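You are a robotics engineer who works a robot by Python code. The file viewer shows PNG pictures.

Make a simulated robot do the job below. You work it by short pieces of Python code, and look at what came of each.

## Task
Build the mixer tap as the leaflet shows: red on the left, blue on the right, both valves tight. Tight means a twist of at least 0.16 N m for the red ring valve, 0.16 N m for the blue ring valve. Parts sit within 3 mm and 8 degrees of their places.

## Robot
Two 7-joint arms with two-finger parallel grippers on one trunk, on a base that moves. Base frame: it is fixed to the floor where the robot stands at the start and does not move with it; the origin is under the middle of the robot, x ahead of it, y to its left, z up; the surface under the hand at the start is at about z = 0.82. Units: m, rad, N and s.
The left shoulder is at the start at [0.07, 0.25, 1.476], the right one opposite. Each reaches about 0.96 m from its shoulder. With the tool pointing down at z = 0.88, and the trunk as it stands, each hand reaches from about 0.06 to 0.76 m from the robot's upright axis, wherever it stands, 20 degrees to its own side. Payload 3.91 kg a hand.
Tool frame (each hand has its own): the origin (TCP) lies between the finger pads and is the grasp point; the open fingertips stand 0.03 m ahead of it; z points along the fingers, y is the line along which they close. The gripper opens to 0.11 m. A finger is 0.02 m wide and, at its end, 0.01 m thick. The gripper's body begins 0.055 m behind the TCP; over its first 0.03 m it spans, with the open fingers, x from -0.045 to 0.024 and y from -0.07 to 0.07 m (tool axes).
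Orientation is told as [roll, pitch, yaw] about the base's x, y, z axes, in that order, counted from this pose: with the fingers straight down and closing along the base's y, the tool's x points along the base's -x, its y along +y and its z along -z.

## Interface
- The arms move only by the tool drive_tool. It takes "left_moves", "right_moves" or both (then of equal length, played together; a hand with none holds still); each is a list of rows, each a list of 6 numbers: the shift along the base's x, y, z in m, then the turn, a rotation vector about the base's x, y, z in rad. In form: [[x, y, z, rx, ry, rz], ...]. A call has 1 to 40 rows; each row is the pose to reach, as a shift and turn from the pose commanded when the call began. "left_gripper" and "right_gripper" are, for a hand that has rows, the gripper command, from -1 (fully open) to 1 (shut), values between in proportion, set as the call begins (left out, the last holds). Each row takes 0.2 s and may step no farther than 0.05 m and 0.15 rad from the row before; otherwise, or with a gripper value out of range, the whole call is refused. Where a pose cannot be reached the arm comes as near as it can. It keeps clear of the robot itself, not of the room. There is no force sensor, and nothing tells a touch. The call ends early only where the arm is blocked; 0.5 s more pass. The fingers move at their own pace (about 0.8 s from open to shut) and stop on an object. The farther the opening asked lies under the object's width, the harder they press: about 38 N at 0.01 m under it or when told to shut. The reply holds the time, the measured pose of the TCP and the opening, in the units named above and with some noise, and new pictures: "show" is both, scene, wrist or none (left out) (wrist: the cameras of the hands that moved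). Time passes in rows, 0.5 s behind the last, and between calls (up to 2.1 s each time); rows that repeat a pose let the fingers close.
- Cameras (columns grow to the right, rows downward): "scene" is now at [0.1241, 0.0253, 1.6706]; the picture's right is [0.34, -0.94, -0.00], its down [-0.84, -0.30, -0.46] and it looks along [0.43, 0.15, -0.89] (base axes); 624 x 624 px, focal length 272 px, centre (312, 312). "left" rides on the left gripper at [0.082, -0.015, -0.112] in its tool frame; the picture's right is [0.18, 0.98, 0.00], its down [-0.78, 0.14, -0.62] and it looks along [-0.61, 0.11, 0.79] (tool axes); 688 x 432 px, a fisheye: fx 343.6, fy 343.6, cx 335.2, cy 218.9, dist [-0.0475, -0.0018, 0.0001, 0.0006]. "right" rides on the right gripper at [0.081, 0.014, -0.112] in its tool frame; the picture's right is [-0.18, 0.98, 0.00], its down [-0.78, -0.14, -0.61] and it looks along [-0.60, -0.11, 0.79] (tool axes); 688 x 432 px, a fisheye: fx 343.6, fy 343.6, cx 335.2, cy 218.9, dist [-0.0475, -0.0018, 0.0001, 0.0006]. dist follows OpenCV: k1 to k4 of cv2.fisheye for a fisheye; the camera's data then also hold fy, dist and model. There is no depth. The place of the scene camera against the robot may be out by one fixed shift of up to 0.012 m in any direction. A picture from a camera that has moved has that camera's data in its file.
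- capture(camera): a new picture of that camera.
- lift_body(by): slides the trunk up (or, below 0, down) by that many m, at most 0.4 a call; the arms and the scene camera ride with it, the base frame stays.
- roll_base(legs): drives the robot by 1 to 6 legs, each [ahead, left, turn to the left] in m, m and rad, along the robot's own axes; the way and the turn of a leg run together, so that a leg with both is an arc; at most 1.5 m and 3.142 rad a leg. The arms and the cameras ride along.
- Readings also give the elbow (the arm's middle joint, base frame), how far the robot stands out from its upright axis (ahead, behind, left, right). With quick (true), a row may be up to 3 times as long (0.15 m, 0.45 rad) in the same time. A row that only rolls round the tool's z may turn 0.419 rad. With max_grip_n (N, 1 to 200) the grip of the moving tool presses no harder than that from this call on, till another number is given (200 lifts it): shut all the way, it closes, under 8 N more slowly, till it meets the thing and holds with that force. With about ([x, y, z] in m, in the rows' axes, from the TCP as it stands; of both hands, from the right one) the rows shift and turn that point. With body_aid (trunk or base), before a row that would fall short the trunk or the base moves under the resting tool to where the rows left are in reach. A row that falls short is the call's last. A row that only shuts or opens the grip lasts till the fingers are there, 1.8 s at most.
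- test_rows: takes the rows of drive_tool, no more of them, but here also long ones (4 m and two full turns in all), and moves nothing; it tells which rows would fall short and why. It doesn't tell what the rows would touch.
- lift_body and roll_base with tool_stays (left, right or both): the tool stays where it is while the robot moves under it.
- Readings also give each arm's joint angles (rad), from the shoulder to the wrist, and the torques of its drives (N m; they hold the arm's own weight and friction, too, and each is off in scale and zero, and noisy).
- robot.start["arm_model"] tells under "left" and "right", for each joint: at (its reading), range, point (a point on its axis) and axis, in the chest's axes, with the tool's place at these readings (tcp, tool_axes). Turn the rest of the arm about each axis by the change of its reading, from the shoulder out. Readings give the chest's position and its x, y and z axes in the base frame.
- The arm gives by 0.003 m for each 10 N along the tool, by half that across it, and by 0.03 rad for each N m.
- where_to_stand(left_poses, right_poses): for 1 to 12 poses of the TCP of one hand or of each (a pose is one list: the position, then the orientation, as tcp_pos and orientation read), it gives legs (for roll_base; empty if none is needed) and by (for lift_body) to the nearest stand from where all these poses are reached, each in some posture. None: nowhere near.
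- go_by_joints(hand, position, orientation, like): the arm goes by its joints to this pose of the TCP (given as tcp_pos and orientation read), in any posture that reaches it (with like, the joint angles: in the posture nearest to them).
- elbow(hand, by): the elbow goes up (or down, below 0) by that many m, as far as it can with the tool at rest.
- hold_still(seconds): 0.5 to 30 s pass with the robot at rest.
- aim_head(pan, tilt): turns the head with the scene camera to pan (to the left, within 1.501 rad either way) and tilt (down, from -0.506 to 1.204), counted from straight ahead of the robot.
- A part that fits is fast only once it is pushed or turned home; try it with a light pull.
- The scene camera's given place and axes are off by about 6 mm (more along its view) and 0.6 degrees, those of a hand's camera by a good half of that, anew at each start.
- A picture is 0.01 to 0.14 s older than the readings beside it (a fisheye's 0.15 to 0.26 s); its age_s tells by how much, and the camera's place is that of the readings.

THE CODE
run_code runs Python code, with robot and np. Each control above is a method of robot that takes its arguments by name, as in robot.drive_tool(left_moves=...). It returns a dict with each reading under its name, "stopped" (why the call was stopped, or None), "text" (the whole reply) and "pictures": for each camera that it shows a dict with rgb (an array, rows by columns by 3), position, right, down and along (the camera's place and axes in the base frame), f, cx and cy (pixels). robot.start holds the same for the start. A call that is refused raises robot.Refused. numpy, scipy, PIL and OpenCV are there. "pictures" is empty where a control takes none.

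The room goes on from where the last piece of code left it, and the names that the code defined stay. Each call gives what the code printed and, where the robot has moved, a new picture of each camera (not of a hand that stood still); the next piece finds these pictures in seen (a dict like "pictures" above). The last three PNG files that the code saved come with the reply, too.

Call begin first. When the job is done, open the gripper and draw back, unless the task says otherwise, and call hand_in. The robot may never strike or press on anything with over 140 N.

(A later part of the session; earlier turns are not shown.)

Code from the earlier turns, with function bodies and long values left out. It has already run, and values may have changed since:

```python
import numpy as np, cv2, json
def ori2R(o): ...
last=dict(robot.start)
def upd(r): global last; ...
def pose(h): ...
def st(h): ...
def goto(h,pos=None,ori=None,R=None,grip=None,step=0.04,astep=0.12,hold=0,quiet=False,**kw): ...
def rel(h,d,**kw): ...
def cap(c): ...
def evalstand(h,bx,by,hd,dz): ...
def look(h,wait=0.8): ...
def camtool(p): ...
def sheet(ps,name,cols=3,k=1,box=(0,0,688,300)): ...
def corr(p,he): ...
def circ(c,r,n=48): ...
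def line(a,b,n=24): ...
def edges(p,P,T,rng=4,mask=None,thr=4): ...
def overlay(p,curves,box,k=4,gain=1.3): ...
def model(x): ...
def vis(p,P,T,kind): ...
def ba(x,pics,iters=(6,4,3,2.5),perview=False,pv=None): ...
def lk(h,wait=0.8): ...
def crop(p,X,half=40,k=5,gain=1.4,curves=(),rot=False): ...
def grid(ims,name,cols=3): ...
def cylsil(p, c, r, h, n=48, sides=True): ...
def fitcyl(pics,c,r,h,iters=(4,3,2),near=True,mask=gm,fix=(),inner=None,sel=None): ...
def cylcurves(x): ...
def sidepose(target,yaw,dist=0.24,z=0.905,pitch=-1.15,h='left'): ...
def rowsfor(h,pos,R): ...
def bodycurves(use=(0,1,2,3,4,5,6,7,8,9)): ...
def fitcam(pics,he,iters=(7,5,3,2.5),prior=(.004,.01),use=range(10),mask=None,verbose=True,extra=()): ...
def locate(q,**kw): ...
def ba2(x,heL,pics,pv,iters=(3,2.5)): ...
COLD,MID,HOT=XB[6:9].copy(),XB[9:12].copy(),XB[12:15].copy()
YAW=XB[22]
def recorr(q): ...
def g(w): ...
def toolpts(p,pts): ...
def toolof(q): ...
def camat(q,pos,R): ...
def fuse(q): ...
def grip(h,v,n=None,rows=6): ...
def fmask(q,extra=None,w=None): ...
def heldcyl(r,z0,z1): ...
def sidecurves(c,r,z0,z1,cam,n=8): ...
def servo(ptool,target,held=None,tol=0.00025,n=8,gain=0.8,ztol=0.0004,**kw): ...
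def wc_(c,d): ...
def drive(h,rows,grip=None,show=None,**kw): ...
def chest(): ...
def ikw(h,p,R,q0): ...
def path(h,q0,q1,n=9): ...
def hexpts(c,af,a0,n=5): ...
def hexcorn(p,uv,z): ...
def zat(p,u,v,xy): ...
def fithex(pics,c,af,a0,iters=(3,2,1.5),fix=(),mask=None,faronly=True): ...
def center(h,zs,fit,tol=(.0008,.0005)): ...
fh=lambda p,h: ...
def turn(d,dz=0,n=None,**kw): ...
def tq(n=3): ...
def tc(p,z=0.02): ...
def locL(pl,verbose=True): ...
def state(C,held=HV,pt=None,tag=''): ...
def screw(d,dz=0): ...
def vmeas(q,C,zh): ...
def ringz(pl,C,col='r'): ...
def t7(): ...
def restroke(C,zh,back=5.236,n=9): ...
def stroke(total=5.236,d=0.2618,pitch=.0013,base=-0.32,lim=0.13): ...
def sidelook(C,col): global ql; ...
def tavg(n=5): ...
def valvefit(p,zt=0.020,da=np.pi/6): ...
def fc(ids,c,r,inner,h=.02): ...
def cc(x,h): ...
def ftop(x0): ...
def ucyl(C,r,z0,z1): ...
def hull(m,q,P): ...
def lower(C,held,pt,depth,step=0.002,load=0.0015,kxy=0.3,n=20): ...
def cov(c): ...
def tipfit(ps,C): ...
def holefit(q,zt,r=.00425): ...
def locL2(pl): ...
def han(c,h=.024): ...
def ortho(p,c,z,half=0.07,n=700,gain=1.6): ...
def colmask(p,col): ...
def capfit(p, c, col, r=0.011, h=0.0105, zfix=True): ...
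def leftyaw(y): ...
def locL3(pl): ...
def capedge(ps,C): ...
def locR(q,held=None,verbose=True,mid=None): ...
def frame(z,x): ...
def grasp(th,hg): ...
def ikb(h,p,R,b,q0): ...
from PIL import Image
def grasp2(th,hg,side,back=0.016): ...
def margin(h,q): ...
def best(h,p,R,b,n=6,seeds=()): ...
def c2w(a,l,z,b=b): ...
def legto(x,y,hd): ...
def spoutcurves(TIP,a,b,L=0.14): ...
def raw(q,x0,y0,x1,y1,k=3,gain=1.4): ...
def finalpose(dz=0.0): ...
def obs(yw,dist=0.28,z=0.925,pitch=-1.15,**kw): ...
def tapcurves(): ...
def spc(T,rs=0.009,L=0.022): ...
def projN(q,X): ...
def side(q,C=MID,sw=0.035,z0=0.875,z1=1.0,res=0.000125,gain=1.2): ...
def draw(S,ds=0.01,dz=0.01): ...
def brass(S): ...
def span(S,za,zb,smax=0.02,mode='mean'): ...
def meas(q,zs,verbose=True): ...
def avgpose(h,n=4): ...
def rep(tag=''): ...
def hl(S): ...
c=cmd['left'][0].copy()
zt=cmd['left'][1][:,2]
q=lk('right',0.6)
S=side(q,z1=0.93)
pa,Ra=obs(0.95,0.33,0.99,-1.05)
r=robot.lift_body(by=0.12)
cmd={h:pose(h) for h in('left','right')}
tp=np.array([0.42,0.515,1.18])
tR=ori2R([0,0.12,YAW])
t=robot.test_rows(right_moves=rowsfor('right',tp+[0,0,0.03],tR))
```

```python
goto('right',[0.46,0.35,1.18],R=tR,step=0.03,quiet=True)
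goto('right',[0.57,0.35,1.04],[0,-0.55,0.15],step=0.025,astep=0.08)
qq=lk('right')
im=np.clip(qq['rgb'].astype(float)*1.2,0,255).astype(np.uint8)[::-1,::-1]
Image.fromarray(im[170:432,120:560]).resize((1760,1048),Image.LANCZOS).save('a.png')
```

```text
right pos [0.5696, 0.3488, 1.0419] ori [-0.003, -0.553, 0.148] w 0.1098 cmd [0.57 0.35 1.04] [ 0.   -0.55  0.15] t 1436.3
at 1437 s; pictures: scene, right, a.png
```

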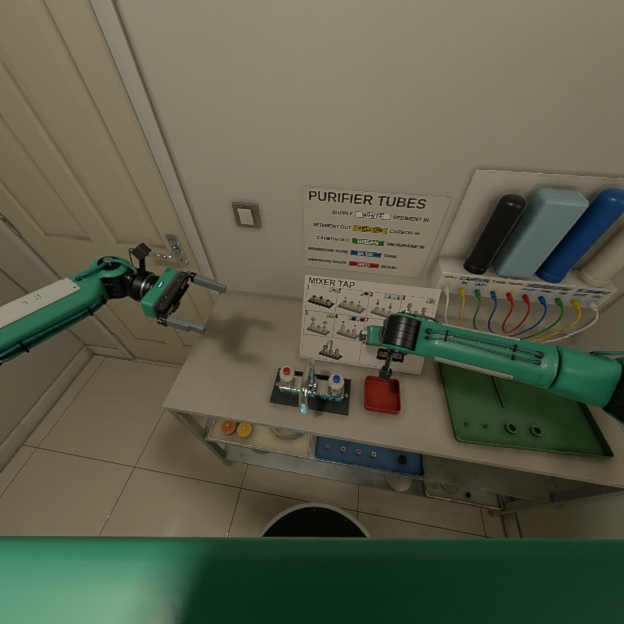

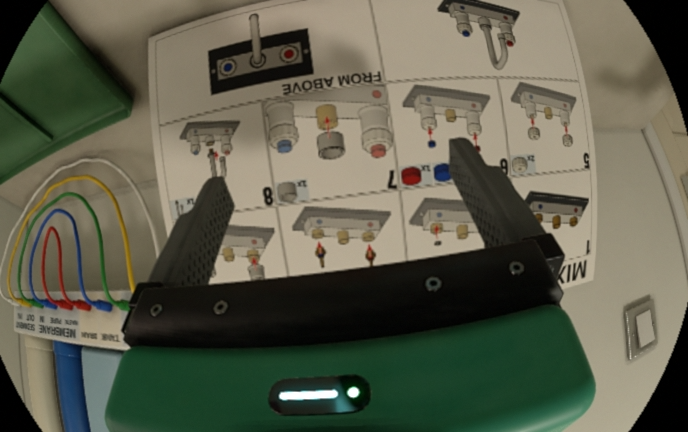

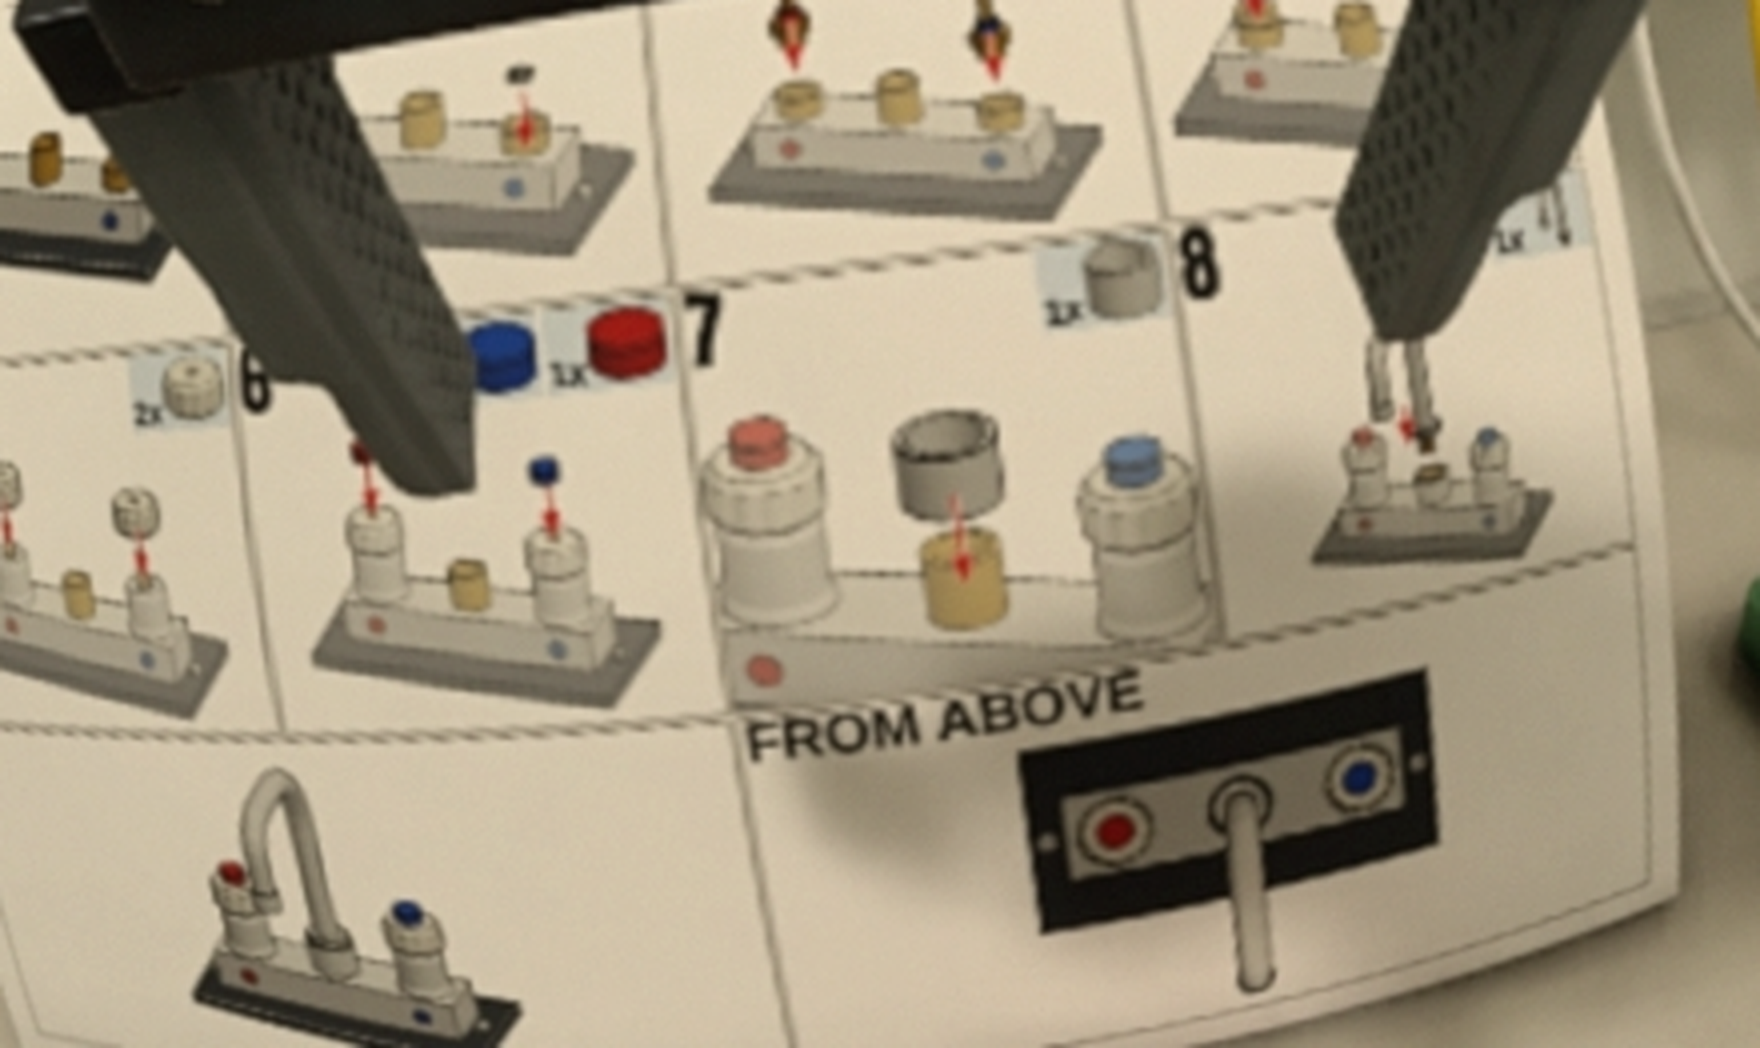

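```python
goto('right',[0.47,0.24,1.16],[0,-0.3,0.6],step=0.03,astep=0.08)
r=robot.hold_still(seconds=3); upd(r); print(r['text'])
ps=cap('scene'); Image.fromarray(np.clip(ps['rgb'][250:480,170:624].astype(float)*1.25,0,255).astype(np.uint8)).resize((1816,920),Image.LANCZOS).save('s.png')
qr_=lk('right'); ql_=lk('left')
grid([crop(qr_,MID+[-0.03,0,0.06],half=130,k=3,gain=1.3,rot=True),crop(ql_,MID+[-0.03,0,0.06],half=130,k=3,gain=1.3)],'a.png',cols=2)
```

```text
right pos [0.4693, 0.2393, 1.1603] ori [0.003, -0.301, 0.597] w 0.1098 cmd [0.47 0.24 1.16] [ 0.  -0.3  0.6] t 1439.4
clock: 1442.4
left_tcp_pos: [0.4221, 0.7647, 1.2251]
left_orientation: [0.012, 1.288, 1.683]
left_gripper_width: 0.1098
left_joint angles: [0.915, 1.051, -1.136, 1.6, -0.567, 1.206, -1.613]
left_joint torques: [20.52, 9.56, 8.21, 3.87, 0.9, 0.26, 0.14]
left_elbow: [0.0398, 1.0151, 1.3382]
right_tcp_pos: [0.4696, 0.2394, 1.1602]
right_orientation: [0.003, -0.301, 0.597]
right_gripper_width: 0.1098
right_joint angles: [1.087, 1.176, -1.407, 2.285, 1.026, -1.26, 0.815]
right_joint torques: [10.1, 8.5, 7.87, 2.7, 0.12, 0.32, -0.29]
right_elbow: [0.3288, -0.1524, 1.3878]
trunk travel left (down, up): [-0.897, 0.043]
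robot x, y, heading: [-0.0453, 0.3828, 0.259]
stands out: [0.629, 0.29, 0.667, 0.684]
chest position: [-0.0422, 0.3847, 1.4622]
chest axes: [[0.9665, 0.2566, -0.0032], [-0.2566, 0.9665, -0.0001], [0.003, 0.0009, 1.0]]
head pan, tilt: [0.0, 0.85]
at 1444 s; pictures: scene, right, s.png, a.png
```

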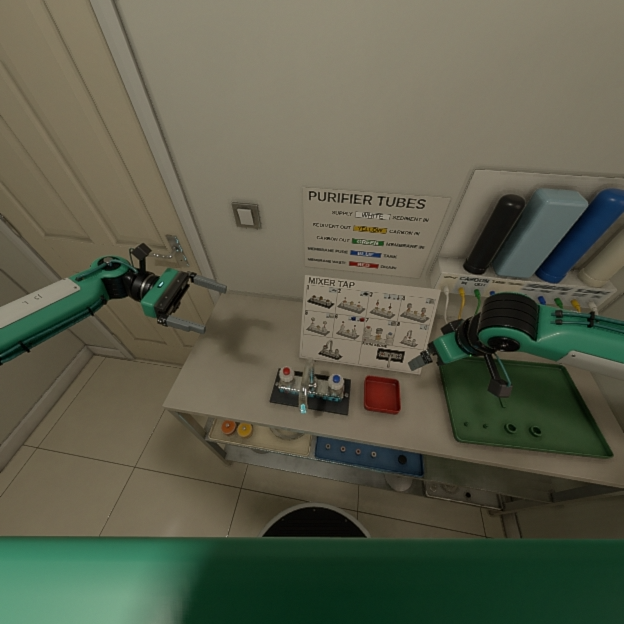

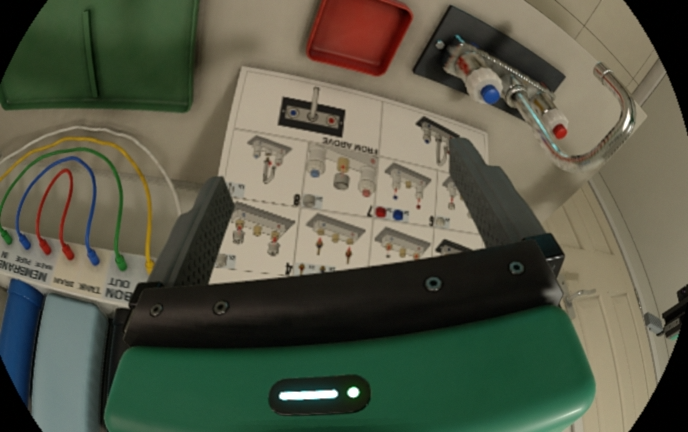

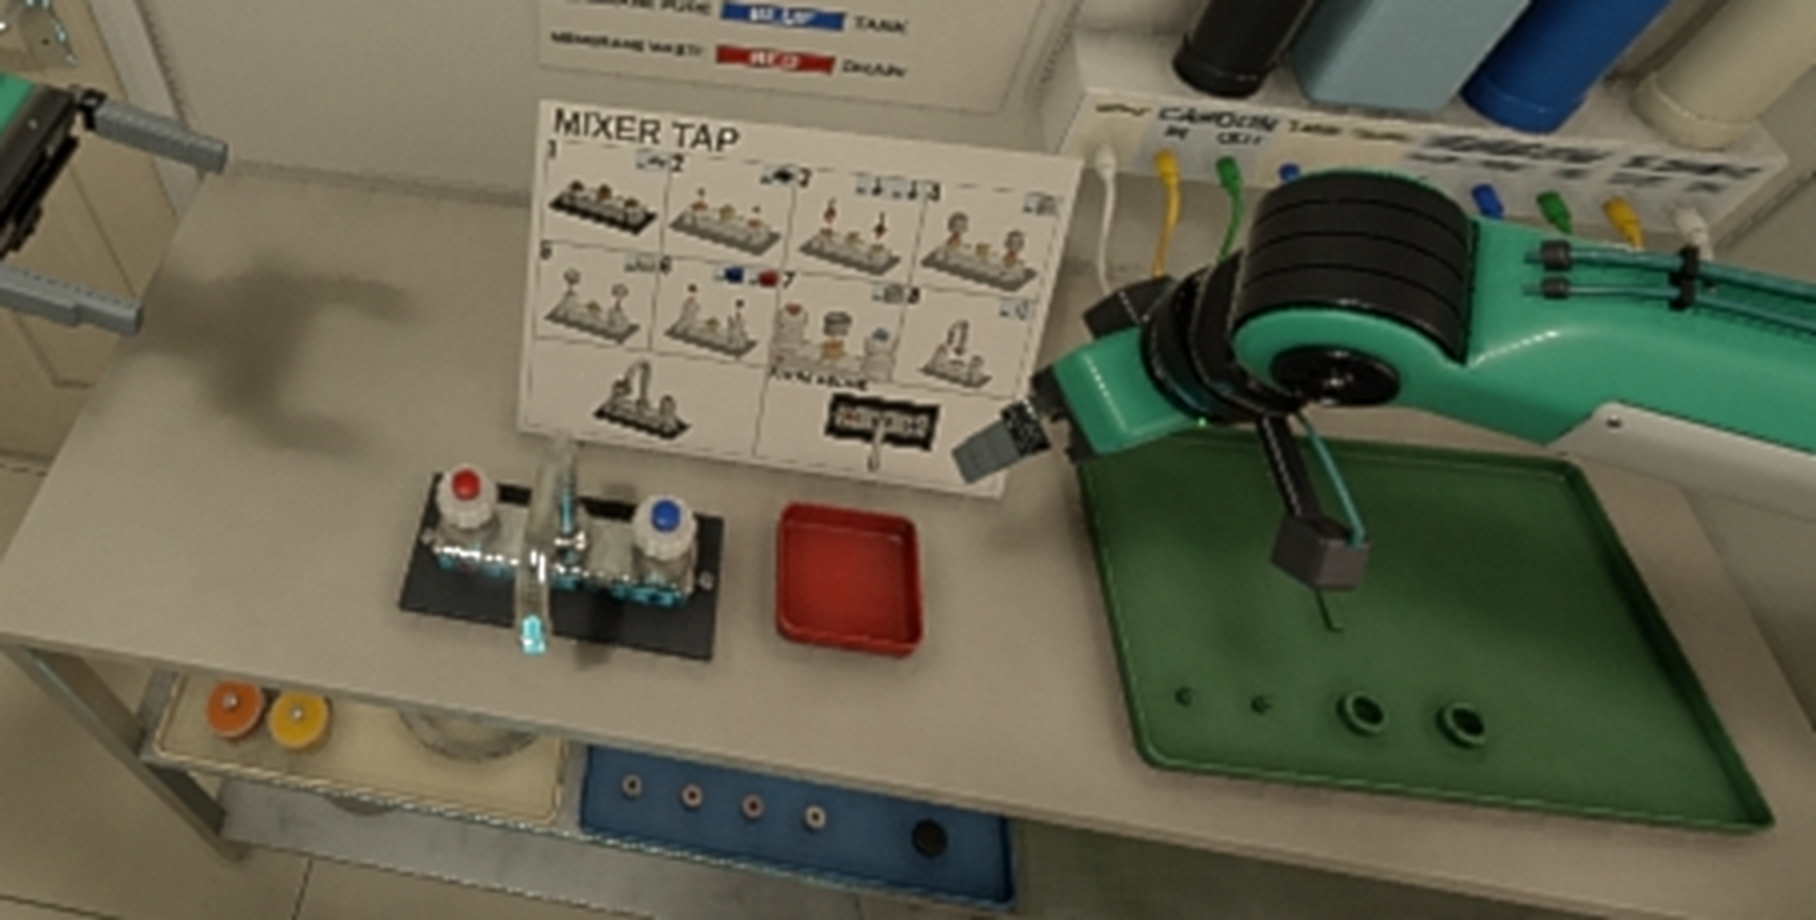

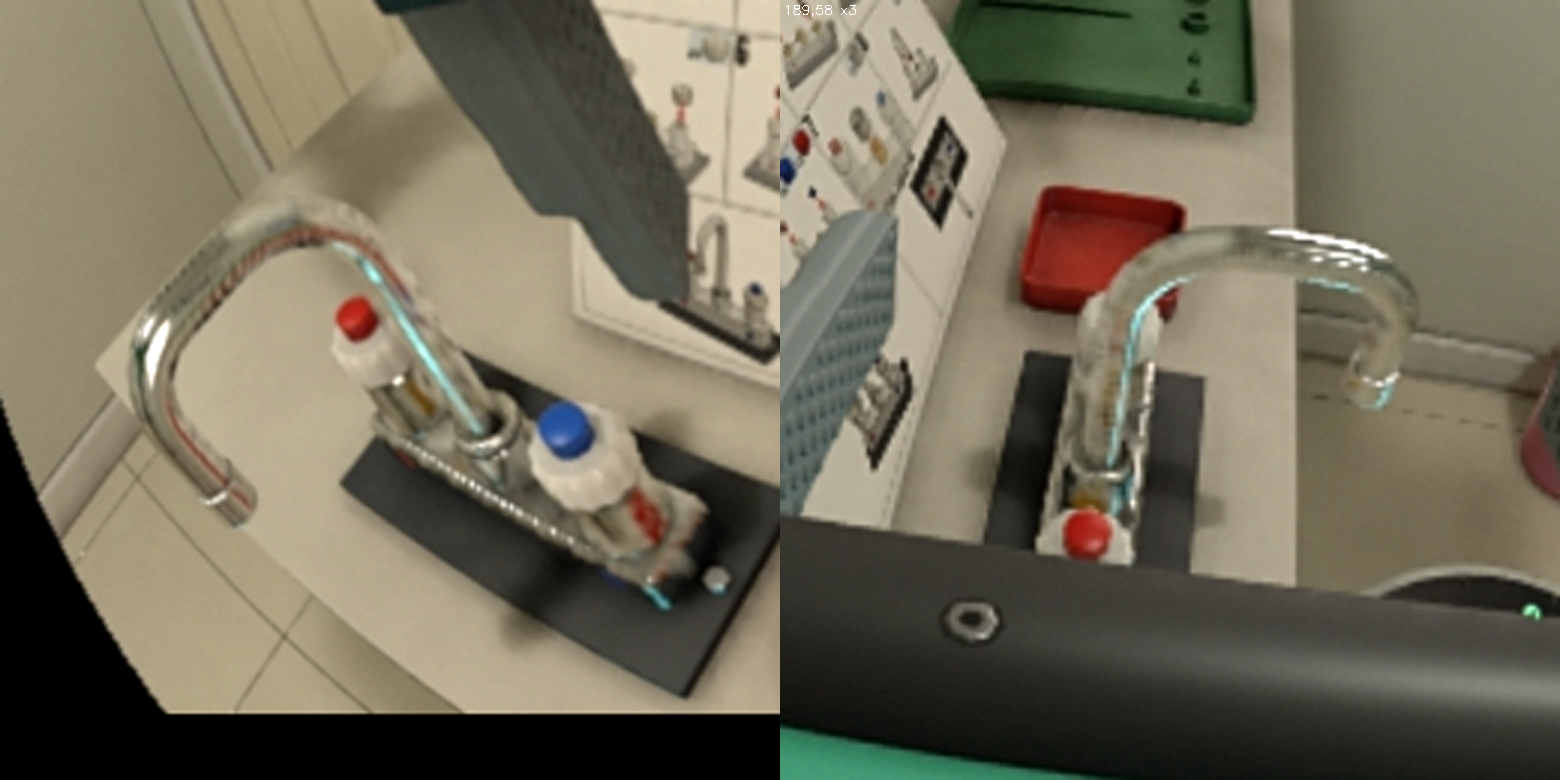

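Request:
hand_in()

```text
Handed in.
```

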